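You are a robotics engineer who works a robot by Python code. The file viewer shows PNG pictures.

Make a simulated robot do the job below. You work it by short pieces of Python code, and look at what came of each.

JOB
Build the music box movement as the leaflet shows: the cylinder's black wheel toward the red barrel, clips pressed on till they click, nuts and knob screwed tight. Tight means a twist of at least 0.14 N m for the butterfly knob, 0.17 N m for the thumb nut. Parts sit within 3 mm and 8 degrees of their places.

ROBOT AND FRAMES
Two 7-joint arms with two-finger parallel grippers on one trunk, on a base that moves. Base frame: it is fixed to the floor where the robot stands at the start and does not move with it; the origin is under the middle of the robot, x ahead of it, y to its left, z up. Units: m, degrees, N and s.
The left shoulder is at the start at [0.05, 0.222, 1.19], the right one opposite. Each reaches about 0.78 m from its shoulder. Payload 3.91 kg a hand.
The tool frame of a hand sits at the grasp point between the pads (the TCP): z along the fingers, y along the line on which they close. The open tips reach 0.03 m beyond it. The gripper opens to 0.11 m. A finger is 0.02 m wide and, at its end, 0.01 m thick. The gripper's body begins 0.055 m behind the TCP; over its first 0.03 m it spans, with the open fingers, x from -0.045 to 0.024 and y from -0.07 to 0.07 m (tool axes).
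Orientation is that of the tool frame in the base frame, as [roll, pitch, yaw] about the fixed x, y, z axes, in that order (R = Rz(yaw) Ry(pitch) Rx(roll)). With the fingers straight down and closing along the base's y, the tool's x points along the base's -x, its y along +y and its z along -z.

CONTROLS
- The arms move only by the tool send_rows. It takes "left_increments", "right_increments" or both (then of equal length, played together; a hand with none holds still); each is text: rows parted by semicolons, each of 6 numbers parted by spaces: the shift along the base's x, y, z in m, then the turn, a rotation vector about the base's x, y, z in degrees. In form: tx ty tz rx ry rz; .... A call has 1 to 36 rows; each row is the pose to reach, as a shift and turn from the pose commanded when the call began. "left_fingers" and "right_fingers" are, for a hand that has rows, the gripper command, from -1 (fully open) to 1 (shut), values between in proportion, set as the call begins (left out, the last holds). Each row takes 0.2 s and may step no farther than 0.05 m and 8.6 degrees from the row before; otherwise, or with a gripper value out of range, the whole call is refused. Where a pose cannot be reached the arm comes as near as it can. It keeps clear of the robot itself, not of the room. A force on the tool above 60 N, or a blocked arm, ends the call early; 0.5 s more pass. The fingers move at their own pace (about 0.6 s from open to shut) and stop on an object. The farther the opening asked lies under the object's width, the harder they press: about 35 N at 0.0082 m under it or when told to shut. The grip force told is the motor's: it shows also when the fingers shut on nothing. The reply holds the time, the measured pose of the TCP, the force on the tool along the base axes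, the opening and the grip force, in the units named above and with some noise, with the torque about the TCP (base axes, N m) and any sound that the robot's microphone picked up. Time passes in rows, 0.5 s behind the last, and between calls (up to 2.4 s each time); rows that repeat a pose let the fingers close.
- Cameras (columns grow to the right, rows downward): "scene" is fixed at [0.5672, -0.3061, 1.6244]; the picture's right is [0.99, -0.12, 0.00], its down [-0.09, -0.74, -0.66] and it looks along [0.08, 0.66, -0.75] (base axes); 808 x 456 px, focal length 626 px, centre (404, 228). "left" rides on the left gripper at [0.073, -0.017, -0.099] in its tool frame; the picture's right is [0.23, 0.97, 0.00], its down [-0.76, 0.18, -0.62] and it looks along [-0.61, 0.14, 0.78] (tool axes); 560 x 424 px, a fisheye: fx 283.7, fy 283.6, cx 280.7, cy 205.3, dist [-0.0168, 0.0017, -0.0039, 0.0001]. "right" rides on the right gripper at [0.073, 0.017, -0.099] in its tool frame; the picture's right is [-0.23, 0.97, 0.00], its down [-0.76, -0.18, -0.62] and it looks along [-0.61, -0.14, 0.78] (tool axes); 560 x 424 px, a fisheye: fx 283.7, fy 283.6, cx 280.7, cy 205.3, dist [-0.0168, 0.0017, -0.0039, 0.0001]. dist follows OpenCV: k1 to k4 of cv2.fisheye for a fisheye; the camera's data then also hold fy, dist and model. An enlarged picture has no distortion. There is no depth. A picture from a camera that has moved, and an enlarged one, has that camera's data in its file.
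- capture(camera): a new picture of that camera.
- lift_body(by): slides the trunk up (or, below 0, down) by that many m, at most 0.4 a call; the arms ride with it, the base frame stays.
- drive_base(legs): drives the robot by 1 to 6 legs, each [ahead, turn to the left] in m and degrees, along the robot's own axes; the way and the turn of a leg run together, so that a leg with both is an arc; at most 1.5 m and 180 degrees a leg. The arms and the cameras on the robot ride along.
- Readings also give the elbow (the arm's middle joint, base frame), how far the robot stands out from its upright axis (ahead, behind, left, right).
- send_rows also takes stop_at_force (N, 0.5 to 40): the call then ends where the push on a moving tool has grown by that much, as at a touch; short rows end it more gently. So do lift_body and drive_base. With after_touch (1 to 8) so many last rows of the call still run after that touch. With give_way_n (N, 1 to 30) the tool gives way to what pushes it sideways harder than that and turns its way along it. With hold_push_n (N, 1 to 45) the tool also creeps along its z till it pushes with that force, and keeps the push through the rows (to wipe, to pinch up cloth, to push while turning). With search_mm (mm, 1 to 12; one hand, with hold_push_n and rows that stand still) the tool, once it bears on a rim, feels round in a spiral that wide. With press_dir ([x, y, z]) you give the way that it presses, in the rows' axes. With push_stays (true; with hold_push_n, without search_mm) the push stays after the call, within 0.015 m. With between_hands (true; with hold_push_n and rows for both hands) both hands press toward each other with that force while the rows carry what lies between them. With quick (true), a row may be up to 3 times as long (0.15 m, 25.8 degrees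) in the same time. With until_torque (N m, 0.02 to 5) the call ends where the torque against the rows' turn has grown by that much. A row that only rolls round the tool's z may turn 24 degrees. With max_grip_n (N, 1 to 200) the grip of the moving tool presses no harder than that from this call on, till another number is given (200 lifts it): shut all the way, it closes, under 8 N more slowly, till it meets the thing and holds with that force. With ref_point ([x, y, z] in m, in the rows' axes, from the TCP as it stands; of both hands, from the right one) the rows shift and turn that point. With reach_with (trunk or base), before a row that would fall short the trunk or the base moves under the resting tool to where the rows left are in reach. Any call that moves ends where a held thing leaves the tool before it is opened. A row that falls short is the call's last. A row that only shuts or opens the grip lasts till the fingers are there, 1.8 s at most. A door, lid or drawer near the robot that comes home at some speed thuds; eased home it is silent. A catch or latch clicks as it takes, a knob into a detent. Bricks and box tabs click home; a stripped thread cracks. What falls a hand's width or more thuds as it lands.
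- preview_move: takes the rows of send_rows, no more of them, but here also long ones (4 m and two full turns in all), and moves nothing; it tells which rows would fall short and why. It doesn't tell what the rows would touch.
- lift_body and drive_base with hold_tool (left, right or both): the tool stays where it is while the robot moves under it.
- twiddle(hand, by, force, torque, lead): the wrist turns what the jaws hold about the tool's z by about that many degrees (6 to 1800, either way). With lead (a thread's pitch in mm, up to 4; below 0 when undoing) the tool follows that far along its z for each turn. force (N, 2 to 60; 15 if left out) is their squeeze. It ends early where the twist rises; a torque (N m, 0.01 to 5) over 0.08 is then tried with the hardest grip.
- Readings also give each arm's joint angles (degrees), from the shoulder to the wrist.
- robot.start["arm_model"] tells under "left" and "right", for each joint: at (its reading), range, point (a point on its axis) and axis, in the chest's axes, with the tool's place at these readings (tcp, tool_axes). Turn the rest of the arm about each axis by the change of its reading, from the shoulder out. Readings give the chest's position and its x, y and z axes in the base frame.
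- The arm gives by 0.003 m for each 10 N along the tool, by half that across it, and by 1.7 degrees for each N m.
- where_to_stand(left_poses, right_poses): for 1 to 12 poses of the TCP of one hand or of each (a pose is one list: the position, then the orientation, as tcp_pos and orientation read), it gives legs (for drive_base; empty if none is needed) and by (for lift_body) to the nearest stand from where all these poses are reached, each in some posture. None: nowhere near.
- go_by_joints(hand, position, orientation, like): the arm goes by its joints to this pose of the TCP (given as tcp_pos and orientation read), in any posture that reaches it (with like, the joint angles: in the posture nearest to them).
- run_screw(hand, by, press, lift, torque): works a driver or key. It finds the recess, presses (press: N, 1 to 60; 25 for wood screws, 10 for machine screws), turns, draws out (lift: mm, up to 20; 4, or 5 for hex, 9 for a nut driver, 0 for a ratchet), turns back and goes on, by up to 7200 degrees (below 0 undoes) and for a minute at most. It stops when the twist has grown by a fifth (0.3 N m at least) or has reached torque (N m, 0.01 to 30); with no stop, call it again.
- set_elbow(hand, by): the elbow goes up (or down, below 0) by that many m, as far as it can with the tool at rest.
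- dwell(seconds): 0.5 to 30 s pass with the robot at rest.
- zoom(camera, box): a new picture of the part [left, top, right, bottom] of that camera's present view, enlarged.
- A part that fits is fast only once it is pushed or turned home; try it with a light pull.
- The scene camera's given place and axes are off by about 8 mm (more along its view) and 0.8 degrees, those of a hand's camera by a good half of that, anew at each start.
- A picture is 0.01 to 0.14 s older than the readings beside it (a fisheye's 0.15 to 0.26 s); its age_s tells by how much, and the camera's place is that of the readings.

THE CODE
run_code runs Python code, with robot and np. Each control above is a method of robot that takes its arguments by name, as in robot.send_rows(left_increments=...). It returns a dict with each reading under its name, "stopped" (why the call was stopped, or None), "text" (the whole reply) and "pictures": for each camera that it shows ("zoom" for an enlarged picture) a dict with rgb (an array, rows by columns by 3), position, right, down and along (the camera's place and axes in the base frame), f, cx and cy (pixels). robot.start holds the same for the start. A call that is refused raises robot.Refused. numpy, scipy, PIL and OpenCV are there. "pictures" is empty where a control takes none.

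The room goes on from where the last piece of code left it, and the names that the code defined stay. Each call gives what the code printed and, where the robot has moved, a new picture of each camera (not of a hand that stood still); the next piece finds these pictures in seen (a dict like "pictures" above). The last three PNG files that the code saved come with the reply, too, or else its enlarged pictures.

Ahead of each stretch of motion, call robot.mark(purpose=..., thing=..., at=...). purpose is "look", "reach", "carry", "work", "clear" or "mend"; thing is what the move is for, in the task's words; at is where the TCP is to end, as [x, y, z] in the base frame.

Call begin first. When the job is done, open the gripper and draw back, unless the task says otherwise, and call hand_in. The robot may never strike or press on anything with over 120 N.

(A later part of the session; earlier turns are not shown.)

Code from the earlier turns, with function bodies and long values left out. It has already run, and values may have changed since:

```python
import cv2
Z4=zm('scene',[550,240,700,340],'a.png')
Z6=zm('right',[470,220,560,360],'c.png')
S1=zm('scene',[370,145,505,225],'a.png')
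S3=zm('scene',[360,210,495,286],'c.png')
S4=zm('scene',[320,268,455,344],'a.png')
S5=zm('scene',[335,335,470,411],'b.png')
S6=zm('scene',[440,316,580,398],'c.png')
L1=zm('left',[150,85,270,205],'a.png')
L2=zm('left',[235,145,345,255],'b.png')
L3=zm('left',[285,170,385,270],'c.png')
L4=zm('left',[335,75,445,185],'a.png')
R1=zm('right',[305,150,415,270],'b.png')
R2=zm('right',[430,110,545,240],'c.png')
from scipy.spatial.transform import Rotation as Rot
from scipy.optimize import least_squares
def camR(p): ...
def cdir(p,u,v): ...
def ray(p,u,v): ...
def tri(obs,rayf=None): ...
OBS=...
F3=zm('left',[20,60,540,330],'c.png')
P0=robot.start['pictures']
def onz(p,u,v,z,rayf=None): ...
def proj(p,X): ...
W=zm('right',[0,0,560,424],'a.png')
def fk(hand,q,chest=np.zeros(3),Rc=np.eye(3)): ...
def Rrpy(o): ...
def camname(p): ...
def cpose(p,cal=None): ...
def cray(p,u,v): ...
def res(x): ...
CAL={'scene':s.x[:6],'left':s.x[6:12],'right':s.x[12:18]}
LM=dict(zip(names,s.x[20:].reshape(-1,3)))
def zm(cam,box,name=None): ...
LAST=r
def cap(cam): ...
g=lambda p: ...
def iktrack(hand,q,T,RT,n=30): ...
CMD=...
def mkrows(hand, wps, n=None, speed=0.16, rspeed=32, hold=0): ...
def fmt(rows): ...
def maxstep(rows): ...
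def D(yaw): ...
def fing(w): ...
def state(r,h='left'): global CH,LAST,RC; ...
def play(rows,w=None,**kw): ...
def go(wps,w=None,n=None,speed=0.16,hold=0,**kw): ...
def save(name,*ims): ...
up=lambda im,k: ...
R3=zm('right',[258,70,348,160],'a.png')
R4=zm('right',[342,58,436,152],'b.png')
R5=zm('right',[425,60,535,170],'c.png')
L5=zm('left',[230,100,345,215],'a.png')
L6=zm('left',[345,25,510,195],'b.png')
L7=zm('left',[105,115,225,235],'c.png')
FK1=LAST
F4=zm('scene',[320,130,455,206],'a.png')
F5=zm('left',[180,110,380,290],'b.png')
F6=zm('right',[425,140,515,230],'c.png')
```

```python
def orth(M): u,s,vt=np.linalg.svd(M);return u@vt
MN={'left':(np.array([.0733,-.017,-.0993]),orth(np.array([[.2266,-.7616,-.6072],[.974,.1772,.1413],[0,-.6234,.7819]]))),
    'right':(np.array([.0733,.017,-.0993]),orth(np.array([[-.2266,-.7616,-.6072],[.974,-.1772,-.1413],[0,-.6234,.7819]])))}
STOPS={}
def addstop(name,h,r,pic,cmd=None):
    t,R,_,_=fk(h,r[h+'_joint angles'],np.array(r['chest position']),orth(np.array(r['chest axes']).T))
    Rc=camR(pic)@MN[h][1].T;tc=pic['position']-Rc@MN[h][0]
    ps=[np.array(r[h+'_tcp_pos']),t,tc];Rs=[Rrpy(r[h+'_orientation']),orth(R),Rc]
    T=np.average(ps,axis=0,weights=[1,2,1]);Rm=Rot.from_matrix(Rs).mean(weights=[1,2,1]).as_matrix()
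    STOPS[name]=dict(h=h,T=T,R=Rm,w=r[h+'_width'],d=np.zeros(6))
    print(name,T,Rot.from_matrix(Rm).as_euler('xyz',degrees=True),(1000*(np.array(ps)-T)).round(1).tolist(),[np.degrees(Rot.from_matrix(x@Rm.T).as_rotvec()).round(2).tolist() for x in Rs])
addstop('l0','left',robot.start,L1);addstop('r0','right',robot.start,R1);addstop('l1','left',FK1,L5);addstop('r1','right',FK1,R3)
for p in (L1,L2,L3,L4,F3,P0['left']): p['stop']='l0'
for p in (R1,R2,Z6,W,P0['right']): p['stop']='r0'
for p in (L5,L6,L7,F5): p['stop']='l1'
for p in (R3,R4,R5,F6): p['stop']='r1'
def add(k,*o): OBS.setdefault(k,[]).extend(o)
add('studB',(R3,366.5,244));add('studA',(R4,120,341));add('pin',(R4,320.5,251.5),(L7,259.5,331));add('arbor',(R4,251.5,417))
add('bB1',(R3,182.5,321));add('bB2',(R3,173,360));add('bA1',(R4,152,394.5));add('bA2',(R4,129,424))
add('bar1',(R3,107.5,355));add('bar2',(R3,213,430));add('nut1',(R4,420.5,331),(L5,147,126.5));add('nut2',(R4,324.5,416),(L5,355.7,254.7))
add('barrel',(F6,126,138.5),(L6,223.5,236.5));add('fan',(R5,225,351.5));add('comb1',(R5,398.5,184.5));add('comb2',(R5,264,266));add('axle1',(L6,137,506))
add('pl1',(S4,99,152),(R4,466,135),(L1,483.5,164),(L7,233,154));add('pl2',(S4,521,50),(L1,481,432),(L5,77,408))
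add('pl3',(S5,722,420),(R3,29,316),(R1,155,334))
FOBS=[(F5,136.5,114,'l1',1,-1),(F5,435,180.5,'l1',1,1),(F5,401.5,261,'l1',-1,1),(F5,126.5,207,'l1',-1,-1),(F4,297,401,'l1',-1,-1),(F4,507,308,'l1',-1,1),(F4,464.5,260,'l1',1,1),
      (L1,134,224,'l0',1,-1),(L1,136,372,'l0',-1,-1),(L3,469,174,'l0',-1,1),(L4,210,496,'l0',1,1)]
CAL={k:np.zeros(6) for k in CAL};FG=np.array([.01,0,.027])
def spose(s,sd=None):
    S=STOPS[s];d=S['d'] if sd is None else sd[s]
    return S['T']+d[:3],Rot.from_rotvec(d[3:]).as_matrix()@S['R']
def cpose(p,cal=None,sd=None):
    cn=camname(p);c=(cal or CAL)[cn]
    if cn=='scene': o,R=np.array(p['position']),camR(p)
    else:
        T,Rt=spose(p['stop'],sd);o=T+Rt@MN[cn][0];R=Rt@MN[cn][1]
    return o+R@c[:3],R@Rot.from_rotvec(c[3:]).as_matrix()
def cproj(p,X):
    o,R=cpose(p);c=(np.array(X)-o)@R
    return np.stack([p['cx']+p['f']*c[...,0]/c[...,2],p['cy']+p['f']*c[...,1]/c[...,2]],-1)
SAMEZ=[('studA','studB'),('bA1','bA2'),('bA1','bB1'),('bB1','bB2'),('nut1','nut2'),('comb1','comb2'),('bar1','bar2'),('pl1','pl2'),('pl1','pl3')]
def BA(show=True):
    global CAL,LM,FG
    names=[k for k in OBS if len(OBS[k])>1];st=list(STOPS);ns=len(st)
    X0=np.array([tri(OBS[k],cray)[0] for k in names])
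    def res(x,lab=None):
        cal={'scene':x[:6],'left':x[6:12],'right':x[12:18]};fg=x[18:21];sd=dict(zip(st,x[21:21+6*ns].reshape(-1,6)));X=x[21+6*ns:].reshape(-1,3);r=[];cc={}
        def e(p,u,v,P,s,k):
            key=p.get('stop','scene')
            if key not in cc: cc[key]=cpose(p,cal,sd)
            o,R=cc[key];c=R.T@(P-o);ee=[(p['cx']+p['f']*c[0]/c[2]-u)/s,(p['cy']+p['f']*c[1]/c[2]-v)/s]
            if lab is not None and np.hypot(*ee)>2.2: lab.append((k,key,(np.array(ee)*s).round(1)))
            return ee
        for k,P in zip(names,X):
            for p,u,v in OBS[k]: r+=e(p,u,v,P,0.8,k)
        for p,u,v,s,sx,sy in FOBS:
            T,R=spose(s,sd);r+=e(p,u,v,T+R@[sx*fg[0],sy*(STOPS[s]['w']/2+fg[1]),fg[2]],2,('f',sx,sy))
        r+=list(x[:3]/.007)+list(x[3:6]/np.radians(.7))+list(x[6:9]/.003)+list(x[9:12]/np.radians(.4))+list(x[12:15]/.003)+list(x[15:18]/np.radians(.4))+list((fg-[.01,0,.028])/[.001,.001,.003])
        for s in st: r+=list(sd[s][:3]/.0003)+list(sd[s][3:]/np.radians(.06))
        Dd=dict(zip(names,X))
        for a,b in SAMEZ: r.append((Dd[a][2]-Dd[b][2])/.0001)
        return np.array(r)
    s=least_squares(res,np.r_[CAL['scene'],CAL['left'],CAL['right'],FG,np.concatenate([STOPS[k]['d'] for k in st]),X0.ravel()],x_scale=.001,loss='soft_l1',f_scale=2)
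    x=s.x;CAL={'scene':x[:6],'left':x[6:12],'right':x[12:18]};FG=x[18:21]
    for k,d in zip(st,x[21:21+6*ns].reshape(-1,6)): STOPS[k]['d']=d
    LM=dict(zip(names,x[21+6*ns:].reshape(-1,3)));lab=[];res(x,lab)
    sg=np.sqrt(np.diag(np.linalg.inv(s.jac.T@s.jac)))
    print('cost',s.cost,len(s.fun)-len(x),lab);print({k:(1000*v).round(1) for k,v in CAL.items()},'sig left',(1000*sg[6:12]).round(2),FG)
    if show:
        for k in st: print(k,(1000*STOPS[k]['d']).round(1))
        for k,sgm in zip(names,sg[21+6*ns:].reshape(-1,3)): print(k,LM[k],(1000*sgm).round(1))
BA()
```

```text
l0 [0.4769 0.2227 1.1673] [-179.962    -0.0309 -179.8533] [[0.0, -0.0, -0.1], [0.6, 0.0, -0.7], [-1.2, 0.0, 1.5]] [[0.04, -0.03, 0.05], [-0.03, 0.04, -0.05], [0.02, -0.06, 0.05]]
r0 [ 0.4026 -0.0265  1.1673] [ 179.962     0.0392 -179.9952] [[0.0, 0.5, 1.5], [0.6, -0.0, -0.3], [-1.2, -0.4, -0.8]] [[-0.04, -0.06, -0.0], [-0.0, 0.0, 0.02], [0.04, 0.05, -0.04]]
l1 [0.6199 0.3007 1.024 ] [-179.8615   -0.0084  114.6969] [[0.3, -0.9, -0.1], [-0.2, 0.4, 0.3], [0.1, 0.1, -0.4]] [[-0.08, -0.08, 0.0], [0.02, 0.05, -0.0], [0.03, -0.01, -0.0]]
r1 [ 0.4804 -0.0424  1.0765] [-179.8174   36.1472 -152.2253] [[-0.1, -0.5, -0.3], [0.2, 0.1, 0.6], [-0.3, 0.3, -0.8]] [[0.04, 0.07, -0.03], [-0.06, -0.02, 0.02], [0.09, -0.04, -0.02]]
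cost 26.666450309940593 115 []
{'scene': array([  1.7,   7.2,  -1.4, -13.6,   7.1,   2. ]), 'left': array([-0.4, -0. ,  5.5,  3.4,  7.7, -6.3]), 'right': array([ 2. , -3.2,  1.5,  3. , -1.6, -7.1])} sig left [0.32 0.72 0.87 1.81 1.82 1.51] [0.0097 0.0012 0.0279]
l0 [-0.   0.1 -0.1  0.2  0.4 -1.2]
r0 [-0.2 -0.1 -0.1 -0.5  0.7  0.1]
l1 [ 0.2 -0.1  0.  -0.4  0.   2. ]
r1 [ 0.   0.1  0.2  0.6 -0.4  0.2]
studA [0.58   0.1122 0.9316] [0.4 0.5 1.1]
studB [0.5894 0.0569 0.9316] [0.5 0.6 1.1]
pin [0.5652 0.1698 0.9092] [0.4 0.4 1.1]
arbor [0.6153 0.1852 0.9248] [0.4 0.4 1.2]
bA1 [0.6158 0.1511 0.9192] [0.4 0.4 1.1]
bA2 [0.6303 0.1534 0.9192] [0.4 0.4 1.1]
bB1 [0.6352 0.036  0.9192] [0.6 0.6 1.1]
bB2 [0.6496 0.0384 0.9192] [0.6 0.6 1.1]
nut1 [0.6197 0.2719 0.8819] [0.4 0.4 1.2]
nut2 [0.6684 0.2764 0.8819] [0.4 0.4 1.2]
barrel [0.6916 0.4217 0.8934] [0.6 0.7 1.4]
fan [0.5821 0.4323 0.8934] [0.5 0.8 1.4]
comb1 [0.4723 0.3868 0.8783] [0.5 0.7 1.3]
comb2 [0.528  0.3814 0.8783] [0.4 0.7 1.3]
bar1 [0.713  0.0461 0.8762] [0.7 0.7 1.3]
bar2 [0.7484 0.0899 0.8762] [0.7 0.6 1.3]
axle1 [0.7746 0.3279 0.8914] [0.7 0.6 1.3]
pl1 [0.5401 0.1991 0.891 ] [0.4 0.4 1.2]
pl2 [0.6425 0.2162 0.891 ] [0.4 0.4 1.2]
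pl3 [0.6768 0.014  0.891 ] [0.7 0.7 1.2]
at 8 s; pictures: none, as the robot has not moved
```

```python
def frame():
    global U,V,ORG,YAW
    V=LM['pl2']-LM['pl3'];V[2]=0;V/=np.linalg.norm(V);U=np.array([V[1],-V[0],0])
    ORG=(LM['bA1']+LM['bA2']+LM['bB1']+LM['bB2'])/4;ORG[2]=0;YAW=np.degrees(np.arctan2(V[1],V[0]))
frame()
def uv(X): return (1000*np.array([(X-ORG)@U,(X-ORG)@V,X[2]])).round(1)
def W3(u,v,z): return ORG+U*u/1000+V*v/1000+np.array([0,0,z/1000])
oz=lambda p,u,v,z: onz(p,u,v,z,cray)
print(YAW,ORG)
for k in LM: print(k,uv(LM[k]))
za=LM['axle1'][2]
for nm,p,u,v in [('face',S1,630,332),('face',L3,110,403),('end2',L3,418,419),('end2',L6,376,272),('end2',S1,494,69),('wheelface',L6,349,299),('end1',L2,311,498),('face',L2,357,501)]: print(nm,uv(oz(p,u,v,za)))
def circ(p,im,C,ax,r,col=(0,255,0),k=1):
    ax=np.array(ax,float);ax/=np.linalg.norm(ax);a=np.cross(ax,[0.3,0.5,0.8]);a/=np.linalg.norm(a);b=np.cross(ax,a)
    t=np.linspace(0,2*np.pi,60)[:,None];P=cproj(p,C+r*(np.cos(t)*a+np.sin(t)*b))
    cv2.polylines(im,[np.round((P*k-0.5)*16).astype(np.int32)],True,col,1,cv2.LINE_AA,4)
def poly(p,im,Ps,col=(0,255,0),k=1,closed=True):
    cv2.polylines(im,[np.round((cproj(p,np.array(Ps))*k-0.5)*16).astype(np.int32)],closed,col,1,cv2.LINE_AA,4)
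def onplane(p,u,v,P,n):
    o,d=cray(p,u,v);return o+d*((P-o)@n)/(d@n)
zb=LM['bB1'][2]
print('bearing B top corners',[uv(oz(S5,u,v,zb)) for u,v in [(489,269),(522,262),(533,294),(500,302),(556,251),(590,243),(602,276),(568,284)]])
print('front face',[uv(onplane(S5,u,v,W3(0,-62.4,0),V)) for u,v in [(499,326),(533,318),(568,307),(599,300),(499,361),(597,336)]])
```

```text
99.62997245951526 [0.6327 0.0947 0.    ]
studA [-49.   26.1 931.6]
studB [-49.1 -30.  931.6]
pin [-54.   85.3 909.2]
arbor [ -2.   92.1 924.8]
bA1 [ -7.3  58.4 919.2]
bA2 [  7.4  58.2 919.2]
bB1 [ -7.4 -58.3 919.2]
bB2 [  7.3 -58.3 919.2]
nut1 [ 16.8 176.8 881.9]
nut2 [ 65.6 173.2 881.9]
barrel [112.7 312.5 893.4]
fan [  6.6 341.2 893.4]
comb1 [-109.3  314.8  878.3]
comb2 [-55.3 300.2 878.3]
bar1 [ 71.  -61.4 876.2]
bar2 [113.2 -24.1 876.2]
axle1 [178.9 206.2 891.4]
pl1 [-73.8 118.4 891. ]
pl2 [ 29.9 118.1 891. ]
pl3 [ 29.9 -87.  891. ]
face [178.5 222.9 891.4]
face [179.5 223.7 891.4]
end2 [180.  336.4 891.4]
end2 [178.7 334.6 891.4]
end2 [178.5 334.4 891.4]
wheelface [179.  323.4 891.4]
end1 [178.1 206.1 891.4]
face [178.5 223.7 891.4]
bearing B top corners [array([-10.8, -54.4, 919.2]), array([ -3.8, -54.8, 919.2]), array([ -3.9, -62.2, 919.2]), array([-10.8, -62. , 919.2]), array([  3.6, -54.5, 919.2]), array([ 10.8, -54.8, 919.2]), array([ 10.8, -62.5, 919.2]), array([  3.6, -62.2, 919.2])]
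front face [array([-11. , -62.4, 909.4]), array([ -3.6, -62.4, 908.7]), array([  3.9, -62.4, 909.3]), array([ 10.7, -62.4, 908.5]), array([-10.6, -62.4, 893.2]), array([ 11. , -62.4, 892. ])]
at 8 s; pictures: none, as the robot has not moved
```

```python
src=np.float32([(294,30),(476,309),(349,420),(180,143)])
k=5;dst=np.float32([((125-v)*k,(35-u)*k) for u,v in [(29.9,118.3),(29.9,-87),(-73.8,-87),(-73.8,118.3)]])
im=cv2.warpPerspective(Z4['rgb'],cv2.getPerspectiveTransform(src,dst),(1100,580),flags=cv2.INTER_CUBIC)
im=cv2.convertScaleAbs(im,alpha=1.7)
for v in (58.3,-58.3,0): cv2.line(im,(int((125-v)*k),0),(int((125-v)*k),120),(0,255,0),1)
for n in ('studA','studB','pin','arbor'):
    u,v,_=uv(LM[n]);cv2.circle(im,(int((125-v)*k),int((35-u)*k)),2,(0,255,0),-1)
save('a.png',im)
L8=zm('left',[435,55,515,135],'b.png');L8['stop']='l1'
im=S1['rgb'].copy()
for v,r in [(206.2,2.7),(223.5,13.3),(316,13.3),(316,15.7),(322,15.7),(334.5,2.7)]: circ(S1,im,W3(178.8,v,891.4),V,r/1000)
save('c.png',im)
```

```text
at 8 s; pictures: a.png, b.png, c.png
```

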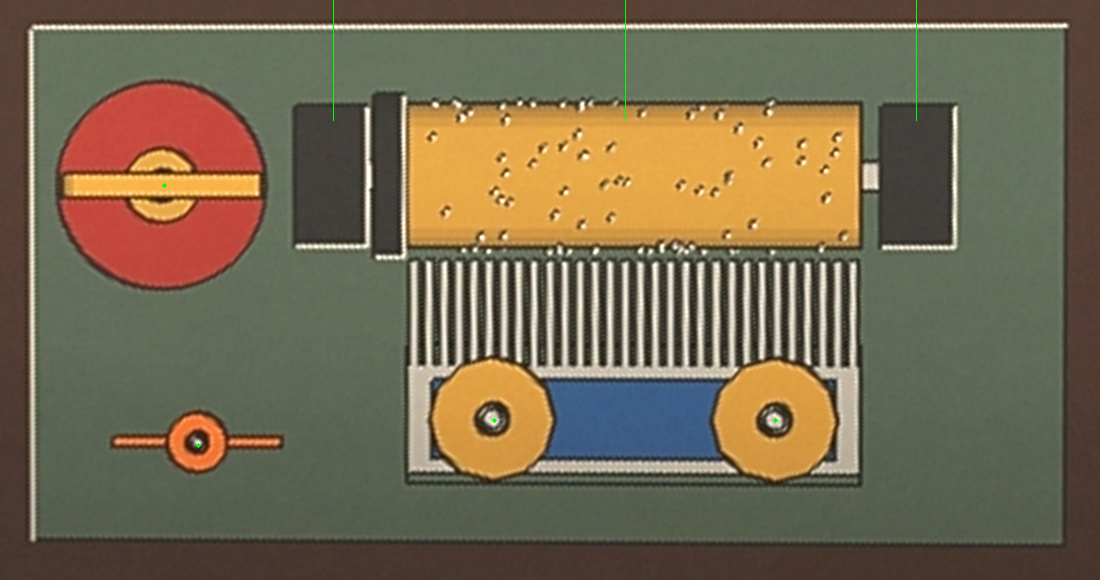

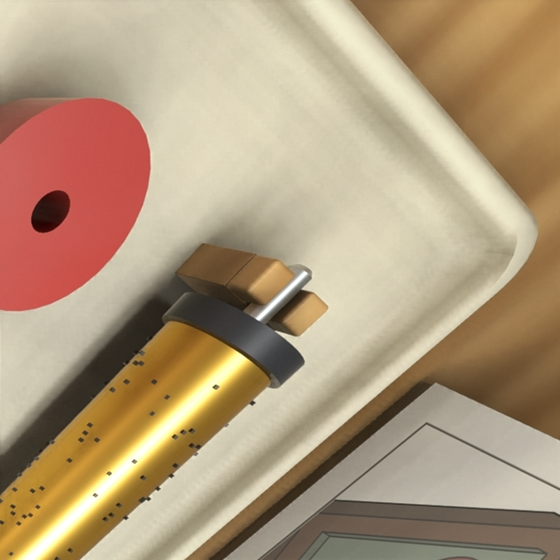

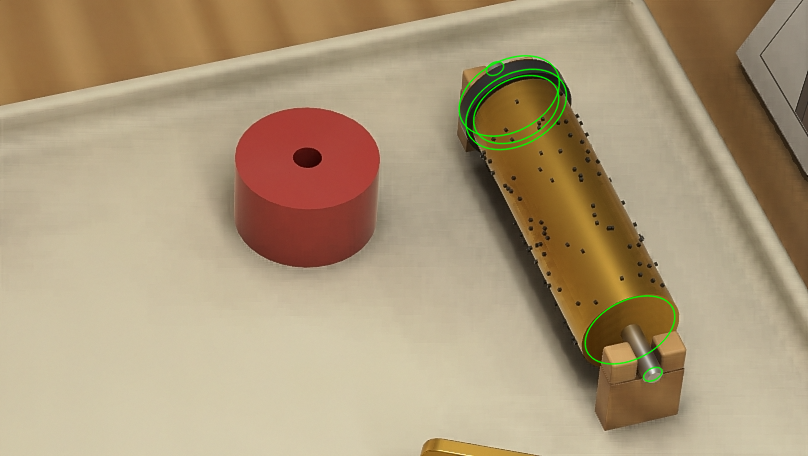

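```python
G=W3(178.8,270.5,911.8)
robot.mark(purpose='reach',thing='cylinder',at=G.tolist())
r=go([(W3(176,270,965),YAW),(G,YAW)],w=0.046)
def snap(name,box=(150,70,410,290)):
    p=zm('left',box);addstop(name,'left',LAST,p);p['stop']=name;return p
def zl(box,name=None):
    p=zm('left',box,name);p['stop']=list(k for k in STOPS if STOPS[k]['h']=='left')[-1];return p
def zs(X,name=None,w=135):
    c=cproj(P0['scene'],X);c=np.clip(c,[w/2,w*.283],[808-w/2,456-w*.283]);return zm('scene',[c[0]-w/2,c[1]-w*.282,c[0]+w/2,c[1]+w*.282],name)
def fproj(cam,stop,X):
    p=dict(P0[cam]);p['stop']=stop;o,R=cpose(p);p.update(position=o,right=R[:,0],down=R[:,1],along=R[:,2]);return proj(p,X)
def zr(X,name=None,w=90):
    c=fproj('right','r1',X);p=zm('right',[c[0]-w/2,c[1]-w/2,c[0]+w/2,c[1]+w/2],name);p['stop']='r1';return p
def zlx(X,name=None,w=94):
    s=list(k for k in STOPS if STOPS[k]['h']=='left')[-1];c=fproj('left',s,X);c=np.clip(c,w/2,[560-w/2,424-w/2]);return zl([c[0]-w/2,c[1]-w/2,c[0]+w/2,c[1]+w/2],name)
A1=snap('l2',(150,0,410,260));save('a.png',A1['rgb'])
A2=zs(W3(178,270,895),'b.png')
```

```text
t 10.7 cmd [0.7637 0.3913 0.9118] tcp [0.7633, 0.3907, 0.9118] fk [0.7627 0.3926 0.9123] [-179.8, -0.1, 99.4]
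left_contact_force: [0.1, -0.5, -0.9] | left_torque: [0.02, 0.01, 0.02] | left_width: 0.0458 | left_grasp_force: 0.0 | left_joint angles: [96.6, 65.5, -120.8, 60.8, 105.1, -70.2, -74.5] | left_elbow: [0.4907, 0.4015, 1.195] | left joints allow a turn about the tool's z of: [90.0, -250.0] | stands out: [0.517, 0.293, 0.63, 0.34] | chest position: [0.1877, -0.0225, 1.1902]
l2 [0.763  0.3918 0.9123] [-179.815    -0.1515   99.3816] [[0.3, -1.1, -0.5], [-0.3, 0.8, -0.0], [0.2, -0.5, 0.5]] [[-0.05, 0.01, 0.02], [-0.03, 0.01, 0.01], [0.11, -0.02, -0.04]]
at 11 s; pictures: scene, left, a.png, b.png
```

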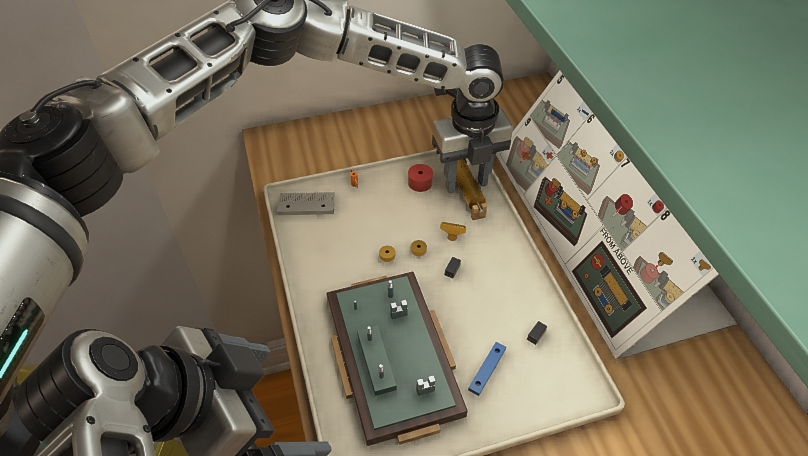

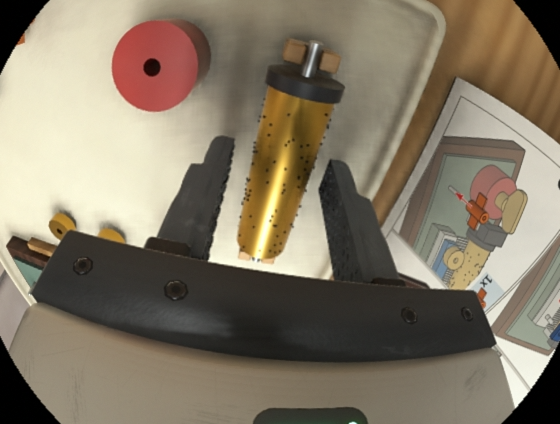

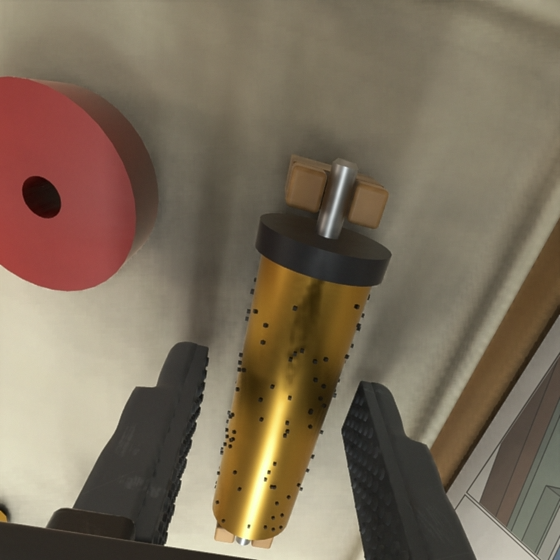

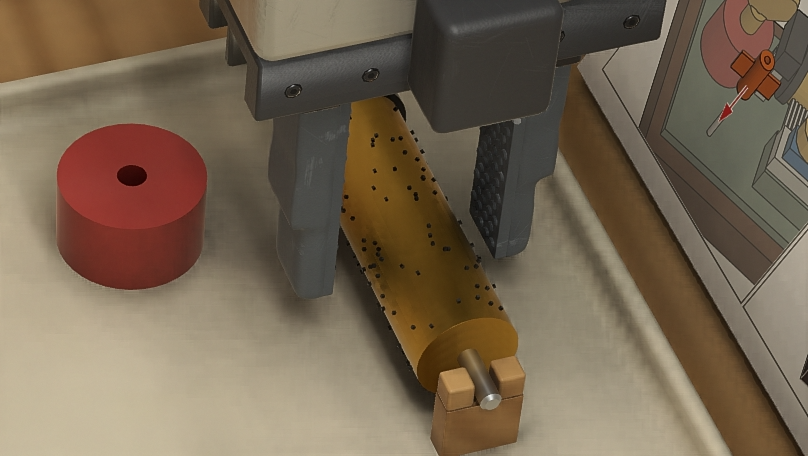

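```python
add('barrel',(A1,42,197))
FOBS+=[(A1,208.5,346.5,'l2',1,-1),(A1,361.5,382,'l2',1,1),(A1,343,430,'l2',-1,1),(A2,333,293,'l2',-1,-1),(A2,495,258,'l2',-1,1),(A2,470,211,'l2',1,1)]
BA();frame();za=LM['axle1'][2]
print(uv(LM['axle1']),uv(oz(A1,345.5,160,za)),uv(oz(A1,329,232,za)),uv(spose('l2')[0]))
r=play(np.zeros((2,6)),w=0)
A3=snap('l3',(150,0,410,260));save('a.png',A3['rgb'])
```

```text
cost 29.53531899355958 129 []
{'scene': array([  1.6,   7.4,  -1.6, -13.6,   7.1,   2.4]), 'left': array([-0.4, -0. ,  5.3,  3.6,  7.7, -6.2]), 'right': array([ 2. , -3.2,  1.2,  3.5, -2.1, -7.2])} sig left [0.28 0.69 0.85 1.56 1.5  1.45] [0.0097 0.0013 0.0281]
l0 [-0.   0.1 -0.1  0.2  0.5 -1.3]
r0 [-0.2 -0.1 -0.1 -0.6  0.7  0. ]
l1 [ 0.2 -0.2 -0.  -0.5 -0.   2. ]
r1 [ 0.   0.1  0.2  0.6 -0.4  0.3]
l2 [0.  0.1 0.1 0.  0.1 0. ]
studA [0.5799 0.1121 0.9314] [0.4 0.4 1.1]
studB [0.5892 0.0568 0.9314] [0.5 0.4 1.1]
pin [0.5651 0.1697 0.909 ] [0.3 0.4 1.1]
arbor [0.6152 0.1851 0.9246] [0.4 0.3 1.1]
bA1 [0.6156 0.151  0.9191] [0.4 0.4 1.1]
bA2 [0.6302 0.1533 0.9191] [0.4 0.3 1.1]
bB1 [0.635  0.0358 0.919 ] [0.5 0.5 1.1]
bB2 [0.6495 0.0383 0.9191] [0.5 0.5 1.1]
nut1 [0.6196 0.2718 0.8816] [0.3 0.3 1.1]
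nut2 [0.6684 0.2764 0.8816] [0.3 0.3 1.1]
barrel [0.6918 0.4219 0.8928] [0.3 0.3 1.1]
fan [0.5821 0.4324 0.8931] [0.4 0.6 1.2]
comb1 [0.4721 0.3869 0.878 ] [0.4 0.6 1.2]
comb2 [0.5279 0.3815 0.878 ] [0.4 0.6 1.2]
bar1 [0.7129 0.0459 0.8759] [0.6 0.5 1.1]
bar2 [0.7483 0.0897 0.876 ] [0.6 0.4 1.1]
axle1 [0.7747 0.3279 0.8911] [0.4 0.4 1.2]
pl1 [0.54   0.199  0.8908] [0.3 0.4 1.1]
pl2 [0.6424 0.2161 0.8908] [0.3 0.3 1.1]
pl3 [0.6766 0.0137 0.8908] [0.6 0.5 1.1]
[179.  206.3 891.1] [177.9 335.4 891.1] [178.7 320.7 891.1] [178.2 271.4 912.4]
t 11.5 cmd [0.7637 0.3913 0.9118] tcp [0.7629, 0.391, 0.9115] fk [0.7623 0.3925 0.912 ] [-179.8, -0.2, 99.4]
left_contact_force: [-0.4, -0.1, -0.9] | left_mean force: [-0.14, -0.06, -0.2] | left_torque: [-0.01, 0.02, 0.0] | left_width: 0.0278 | left_grasp_force: 35.6 | left_joint angles: [96.6, 65.6, -120.8, 61.0, 105.0, -70.1, -74.4] | left_elbow: [0.4907, 0.4015, 1.195] | left joints allow a turn about the tool's z of: [90.0, -250.0] | stands out: [0.517, 0.293, 0.63, 0.34] | chest position: [0.1876, -0.0225, 1.1902]
l3 [0.7626 0.3919 0.912 ] [-179.8507   -0.1829   99.3749] [[0.3, -0.9, -0.5], [-0.3, 0.6, -0.0], [0.3, -0.3, 0.6]] [[0.01, 0.05, 0.03], [-0.05, -0.02, 0.0], [0.1, -0.02, -0.03]]
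at 12 s; pictures: scene, left, a.png
```

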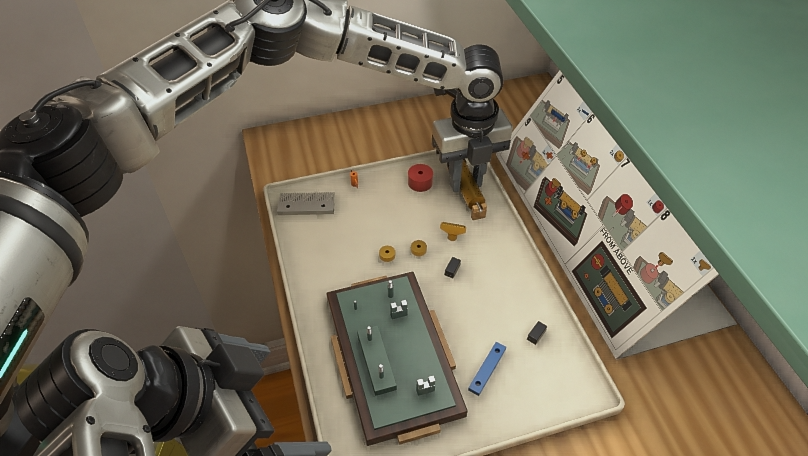

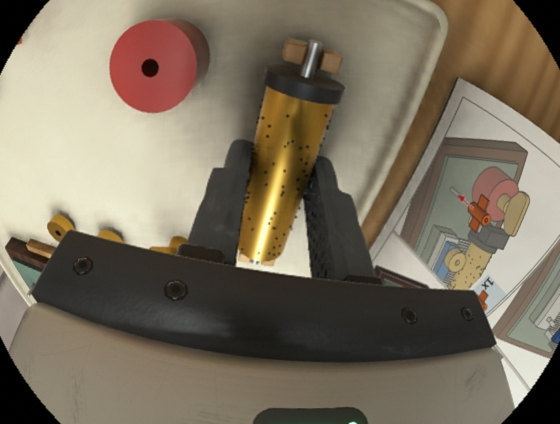

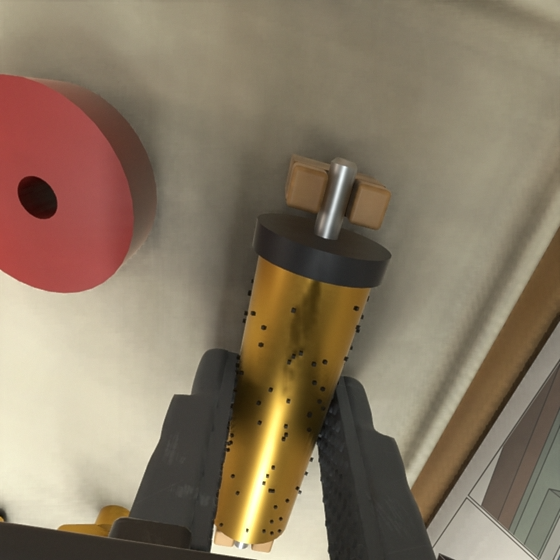

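```python
robot.mark(purpose='carry',thing='cylinder',at=W3(0,0,932.5).tolist())
r=go([(W3(178.8,270.5,945),YAW),(W3(120,180,978),YAW),(W3(0,0,972),YAW),(W3(0,0,945),YAW)])
A4=snap('l4',(200,0,400,200));save('a.png',A4['rgb'],zl([200,190,320,310])['rgb'])
A5=zs(W3(0,-45,920),'b.png');A6=zr(W3(0,-50,918));A7=zr(W3(0,55,918));save('c.png',A6['rgb'],A7['rgb'])
```

```text
t 15.0 cmd [0.6326 0.0946 0.945 ] tcp [0.6329, 0.0944, 0.9445] fk [0.6321 0.0937 0.945 ] [-179.9, 0.1, 99.4]
left_contact_force: [0.8, 0.1, -1.7] | left_torque: [0.02, 0.01, 0.03] | left_width: 0.0278 | left_grasp_force: 35.1 | left_joint angles: [104.5, 52.0, -118.7, 113.1, 91.8, -70.6, -7.9] | left_elbow: [0.534, 0.35, 1.229] | left joints allow a turn about the tool's z of: [160.0, -180.0] | stands out: [0.463, 0.293, 0.516, 0.34] | chest position: [0.1875, -0.024, 1.1892]
l4 [0.6326 0.0939 0.9448] [-179.8896    0.158    99.3489] [[0.3, 0.5, -0.3], [-0.5, -0.2, 0.3], [0.8, -0.1, -0.3]] [[0.06, -0.0, 0.05], [-0.06, -0.01, -0.0], [0.06, 0.01, -0.05]]
at 15 s; pictures: scene, left, a.png, b.png, c.png
```

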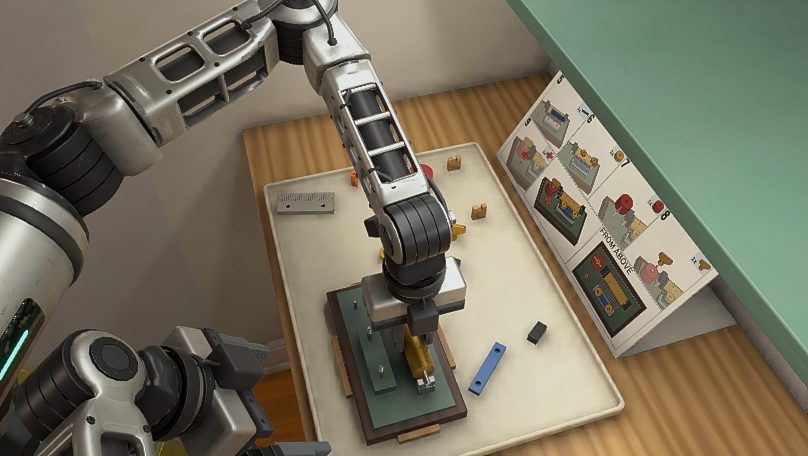

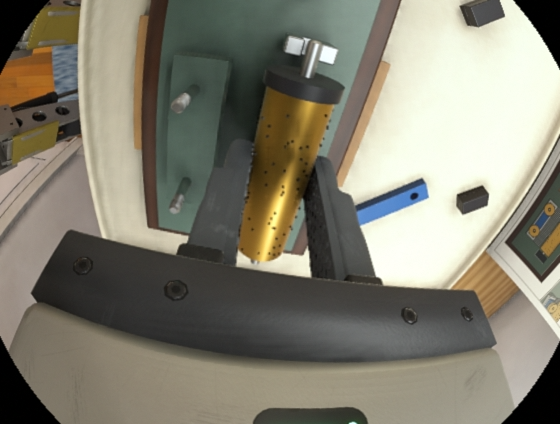

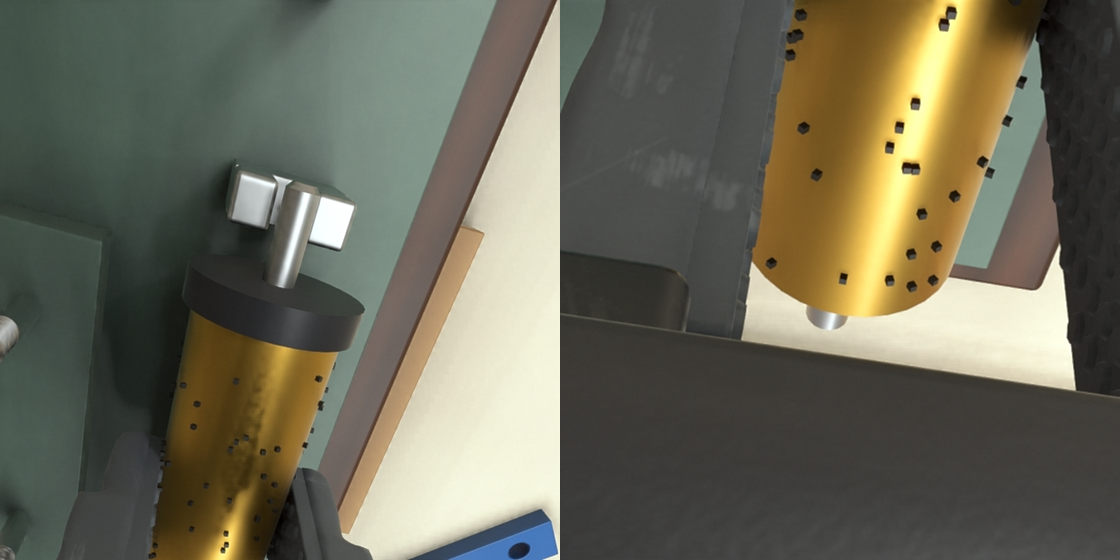

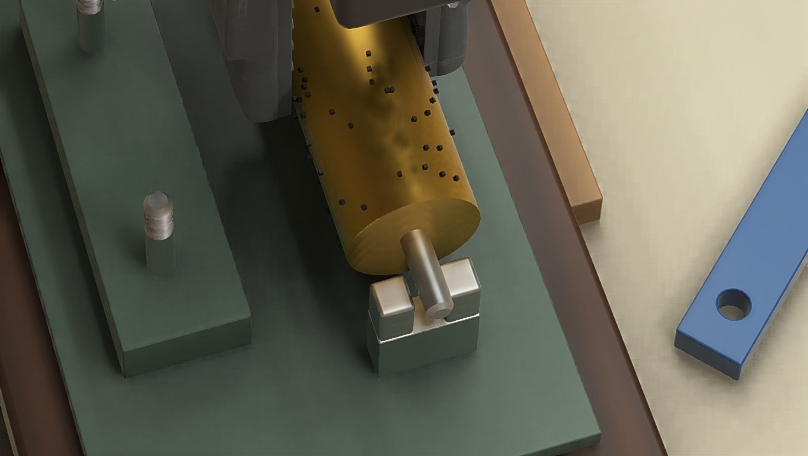

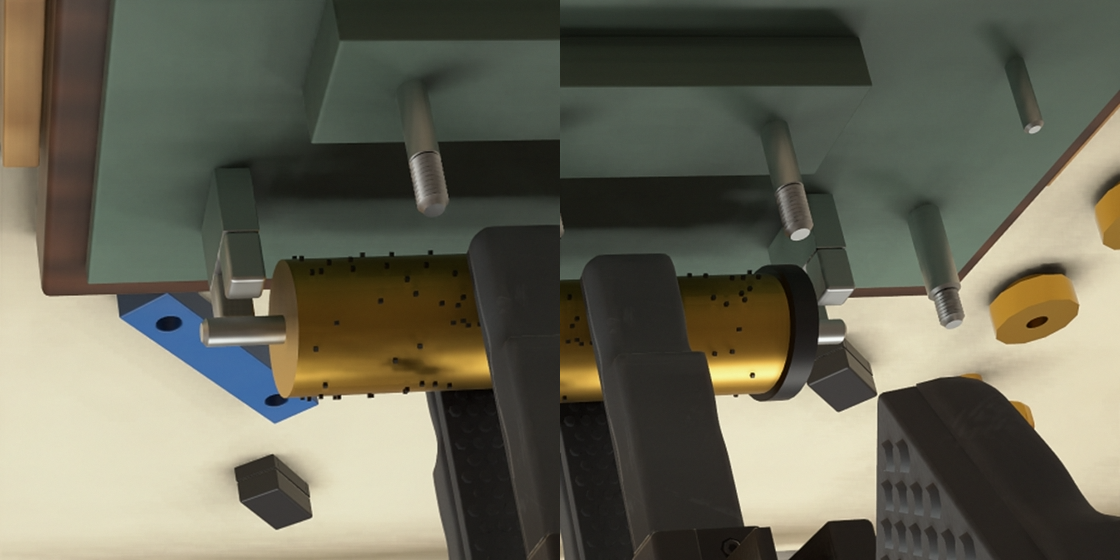

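```python
add('bA1',(A4,254,200.5));add('bA2',(A4,331.5,224));add('bar2',(A4,518.5,550.5))
B1=zl([135,70,235,230]);B2=zl([400,150,500,250]);B3=zl([430,0,520,70]);save('a.png',B1['rgb'],B2['rgb'],B3['rgb'])
BA(False);frame()
for k in ('studA','studB','pin','arbor','bA1','bB1'): print(k,uv(LM[k]),cproj(A7,LM[k]).round(1),cproj(A6,LM[k]).round(1),cproj(B1,LM[k]).round(1))
E,e=tri([(A5,440,311),(A6,203,333)],cray);print('near end',uv(E),e)
E2,e=tri([(A5,414.5,237),(A6,283,329.5)],cray);print('near face',uv(E2),e)
print('far end',uv(oz(A4,304,185,E[2])),'wheel face',uv(oz(A4,280,281,E[2])),'tcp',uv(spose('l4')[0]))
print(uv(tri([(A4,304,185),(A7,283,330)],cray)[0]))
```

```text
cost 30.15687434298788 135 []
{'scene': array([  1.2,   7.5,  -1.3, -13.6,   7.5,   2.9]), 'left': array([-0.3, -0.1,  5.4,  4.1,  7.3, -5.9]), 'right': array([ 2.2, -3.3,  1.1,  3.7, -2.6, -7. ])} sig left [0.24 0.69 0.82 1.44 1.31 1.23] [0.0097 0.0013 0.0282]
studA [-49.   26.1 931.3] [235.1 233.1] [706.1 202.8] [276.6 166.9]
studB [-49.  -30.  931.3] [-13.3 239. ] [430.1 209.3] [279.5 494.3]
pin [-54.   85.3 908.9] [469.2 128.1] [966.2  86.1] [ 289.2 -469. ]
arbor [ -2.   92.1 924.5] [389.  322.4] [877.  301.9] [ 802.7 -429.3]
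bA1 [ -7.2  58.4 918.9] [272.2 295.6] [747.3 272.1] [652.4 -44.7]
bB1 [ -7.4 -58.3 918.9] [-182.8  309.8] [241.9 288. ] [503.5 594. ]
near end [  0.2 -66.8 924.6] [np.float64(0.26), np.float64(0.26)]
near face [  0.4 -49.1 924.2] [np.float64(0.48), np.float64(0.48)]
far end [ -0.2  63.  924.6] wheel face [  0.2  48.1 924.6] tcp [  0.3  -0.8 944.7]
[ -0.3  63.2 924.6]
at 15 s; pictures: a.png
```

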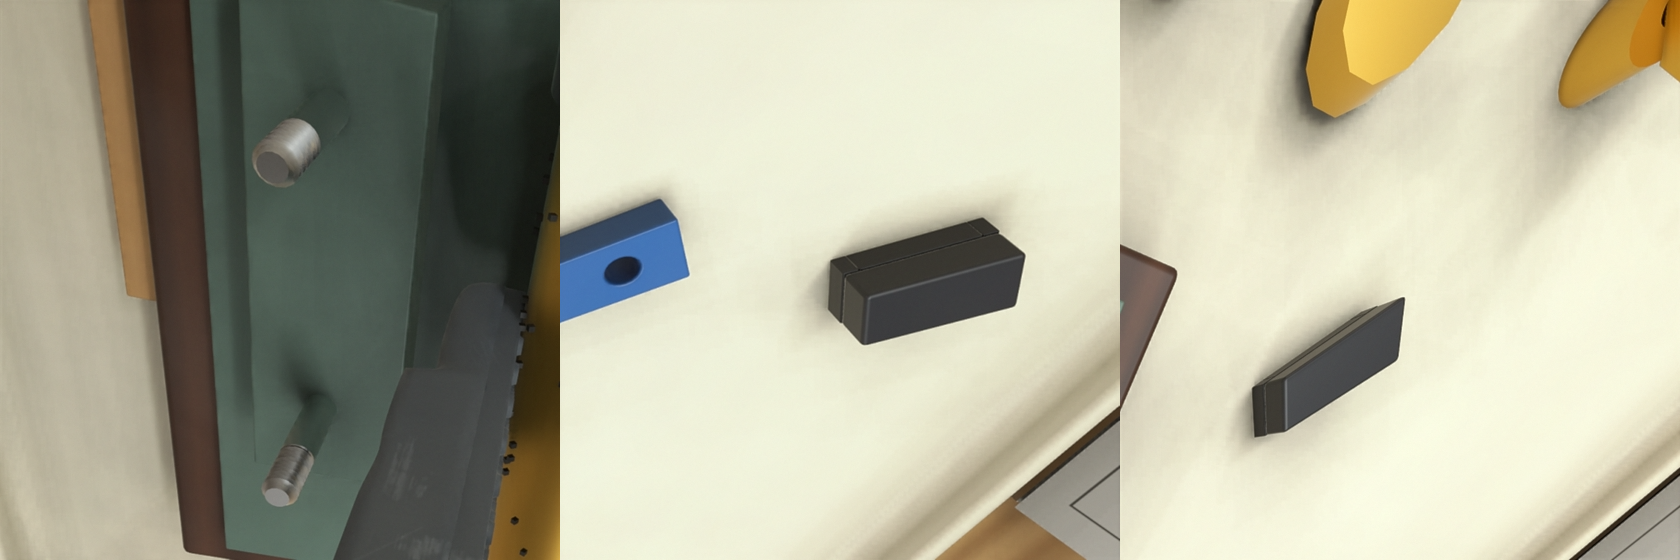

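```python
add('studA',(B1,271.5,165.5));add('studB',(B1,277,497));add('bar2',(B2,62.5,270))
BA(False);frame()
def rel(du=0,dv=0,dz=0): return CMD['left'][0]+U*du/1000+V*dv/1000+np.array([0,0,dz/1000])
r=go([(rel(0,1.1,-4),YAW),(rel(0,1.1,-13.2),YAW)],n=5)
A5=zs(W3(0,-45,920),'b.png');A6=zr(W3(0,-50,918));A4=snap('l5',(250,0,370,120));save('c.png',A6['rgb'],A4['rgb'])
```

```text
cost 33.779277959128244 141 []
{'scene': array([  0.6,   6.3,  -1.1, -14.8,   8. ,   3.1]), 'left': array([-0.3, -0.2,  5.7,  3.7,  7.3, -5.7]), 'right': array([ 2.7, -2.9,  1.3,  4.5, -3.2, -7.2])} sig left [0.23 0.68 0.8  1.4  1.27 1.18] [0.0097 0.0012 0.0283]
t 16.2 cmd [0.6324 0.0957 0.9318] tcp [0.6322, 0.0957, 0.9322] fk [0.6316 0.094  0.932 ] [180.0, 0.0, 99.4]
left_contact_force: [-0.6, 1.0, 0.5] | left_torque: [0.12, 0.05, 0.0] | left_width: 0.0278 | left_grasp_force: 35.4 | left_joint angles: [102.8, 51.5, -119.3, 112.6, 90.2, -69.3, -7.4] | left_elbow: [0.5367, 0.3465, 1.2245] | left joints allow a turn about the tool's z of: [160.0, -180.0] | stands out: [0.463, 0.293, 0.515, 0.34] | chest position: [0.1873, -0.024, 1.1893]
l5 [0.632  0.0946 0.9319] [-179.9468   -0.0101   99.3879] [[0.2, 1.1, 0.3], [-0.4, -0.6, 0.0], [0.6, 0.1, -0.4]] [[-0.0, -0.05, 0.01], [0.0, 0.02, -0.01], [-0.01, 0.02, 0.01]]
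at 16 s; pictures: scene, left, b.png, c.png
```

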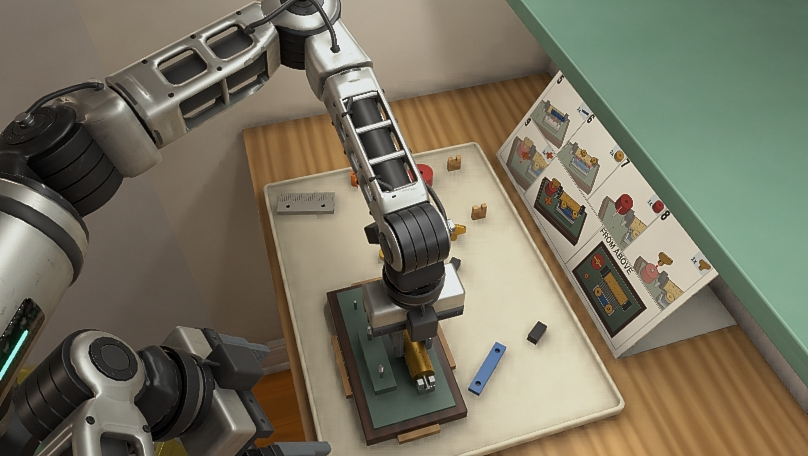

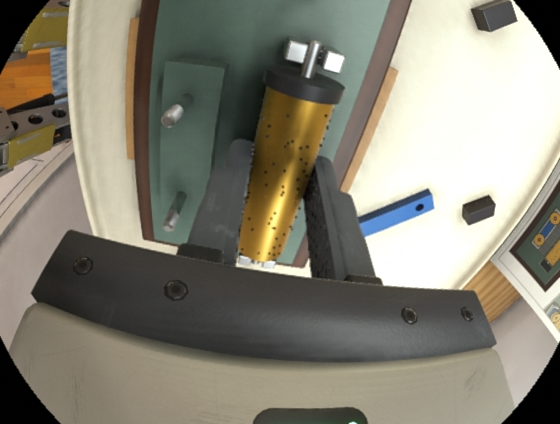

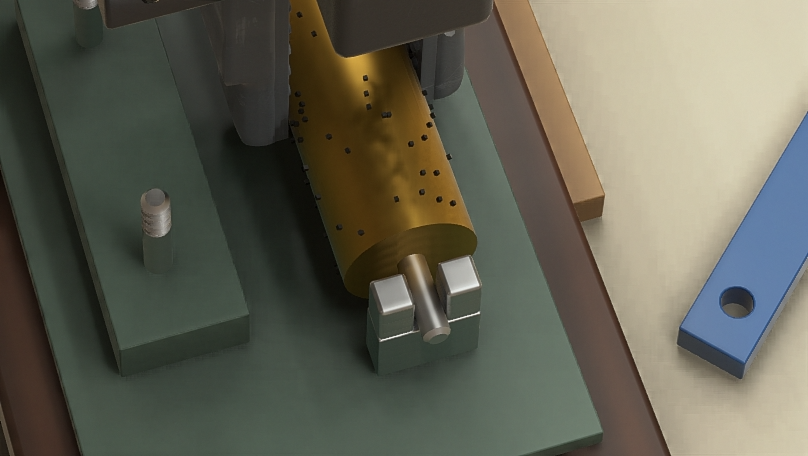

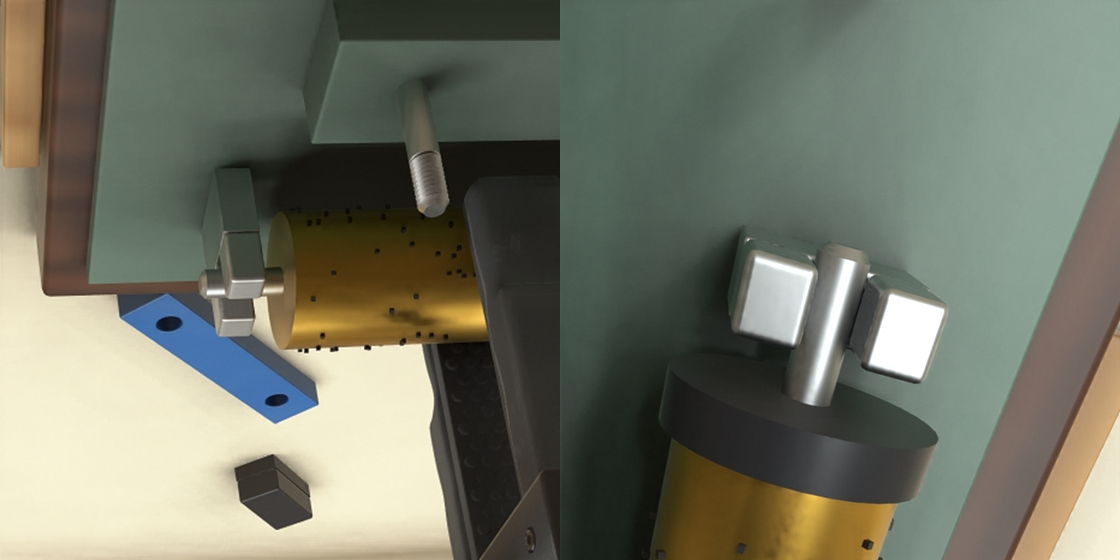

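```python
E,e=tri([(A5,436,336),(A6,201,285)],cray);print('near end',uv(E),e)
print('wheel face',uv(oz(A4,248,392,E[2])),uv(oz(A4,214,297,LM['bA1'][2])),uv(oz(A4,345,337,LM['bA1'][2])))
def boxfit(obs,x0,L=None):
    # obs: (pic,u,v,sx,sy) top corners; x=[x,y,z,yaw,l,w]
    def f(x):
        a=np.array([np.cos(x[3]),np.sin(x[3]),0]);b=np.array([-a[1],a[0],0])
        return np.concatenate([cproj(p,x[:3]+a*sx*x[4]/2+b*sy*x[5]/2)-[u,v] for p,u,v,sx,sy in obs])
    s=least_squares(f,x0,x_scale=[.001,.001,.001,.02,.001,.001]);x=s.x
    print(x[:3],uv(x[:3]),'yaw',np.degrees(x[3]).round(2),x[4:],np.abs(s.fun).max().round(1));return x
C1=boxfit([(S3,554,280,1,1),(S3,605,299,1,-1),(S3,560,381,-1,-1),(S3,507,361,-1,1),(L5,319,484,-1,1),(L5,438,453,1,1),(L5,450,499,1,-1),(L5,333,528,-1,-1),(B3,164,378,-1,1),(B3,285,297,1,1),(B3,278,359,1,-1),(B3,163,432,-1,-1)],[.71,.22,.885,1,.028,.014])
C2=boxfit([(S6,562,26,1,1),(S6,612,57,1,-1),(S6,555,136,-1,-1),(S6,503,104,-1,1),(B2,306,297,-1,1),(B2,466,254,1,1),(B2,456,306,1,-1),(B2,303,345,-1,-1)],[.8,.11,.885,1,.028,.014])
print('clip bottom',uv(onplane(S3,558,411,oz(S3,560,381,C1[2]),V)),uv(onplane(S3,559,398,oz(S3,560,381,C1[2]),V)))
```

```text
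near end [ -0.3 -66.1 912.9] [np.float64(0.69), np.float64(0.69)]
wheel face [ -0.6  49.4 912.9] [ -7.6  58.4 919.2] [  7.   58.1 919.2]
[0.7133 0.2352 0.881 ] [103.3 125.1 881. ] yaw 56.21 [0.0282 0.0138] 1.9
[0.8085 0.1108 0.8807] [176.5 -13.3 880.7] yaw 45.02 [0.0283 0.0142] 1.1
clip bottom [ 99.2 110.  868.4] [ 99.1 110.  873.9]
at 16 s; pictures: none, as the robot has not moved
```

```python
k1,e1=tri([(S3,494,74),(L2,297,353)],cray);k2,e2=tri([(S3,626,95),(L2,240,430)],cray);print('knob',k1,k2,e1,e2)
def dirv(a): return np.array([np.cos(np.radians(a)),np.sin(np.radians(a)),0])
def atz(p,z): return np.array([p[0],p[1],z/1000])
robot.mark(purpose='clear',thing='cylinder',at=rel(0,0,35).tolist())
r=play(np.zeros((1,6)),w=0.041)
y1=np.degrees(C1[3])+90;G=atz(C1[:3]+dirv(y1)*.002,900.5)
robot.mark(purpose='reach',thing='first clip',at=G.tolist())
r=go([(rel(0,0,34),YAW),(W3(55,65,972),(YAW+y1)/2),(atz(G,945),y1),(G,y1)])
A1=snap('l6',(190,90,370,270));save('a.png',A1['rgb']);A2=zs(G-[0,0,.02],'b.png');print(uv(spose('l6')[0]),uv(G))
```

```text
knob [0.7071 0.3052 0.8937] [0.7398 0.2919 0.8991] [np.float64(3.55), np.float64(3.55)] [np.float64(1.27), np.float64(1.27)]
t 16.8 cmd [0.6324 0.0957 0.9318] tcp [0.6329, 0.0948, 0.9303] fk [0.632  0.094  0.9312] [-179.9, -0.1, 99.4]
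left_contact_force: [0.1, -0.1, 0.0] | left_mean force: [-0.46, -0.01, -0.02] | left_torque: [-0.02, -0.05, 0.03] | left_width: 0.0409 | left_grasp_force: 0.1 | left_joint angles: [102.7, 51.4, -119.3, 112.5, 90.1, -69.3, -7.4] | left_elbow: [0.5329, 0.3456, 1.223] | left joints allow a turn about the tool's z of: [160.0, -180.0] | stands out: [0.463, 0.293, 0.515, 0.34] | chest position: [0.1874, -0.024, 1.1892]
t 19.8 cmd [0.7116 0.2363 0.9005] tcp [0.7102, 0.2375, 0.9007] fk [0.7108 0.2383 0.9018] [-179.8, 0.1, 146.1]
left_contact_force: [-0.7, -0.1, -0.7] | left_torque: [0.02, 0.01, -0.02] | left_width: 0.0409 | left_grasp_force: 0.1 | left_joint angles: [100.8, 63.5, -123.7, 92.1, 94.5, -65.7, 6.4] | left_elbow: [0.497, 0.3948, 1.2059] | left joints allow a turn about the tool's z of: [170.0, -160.0] | stands out: [0.49, 0.293, 0.548, 0.34] | chest position: [0.1879, -0.0229, 1.1912]
l6 [0.7104 0.2379 0.9011] [-179.7955    0.1706  146.0284] [[-0.2, -0.4, -0.4], [0.4, 0.5, 0.7], [-0.7, -0.6, -1.1]] [[0.04, 0.06, 0.07], [0.0, -0.02, -0.02], [-0.05, -0.01, -0.03]]
[100.8 128.2 901.1] [101.8 126.5 900.5]
at 20 s; pictures: scene, left, a.png, b.png
```

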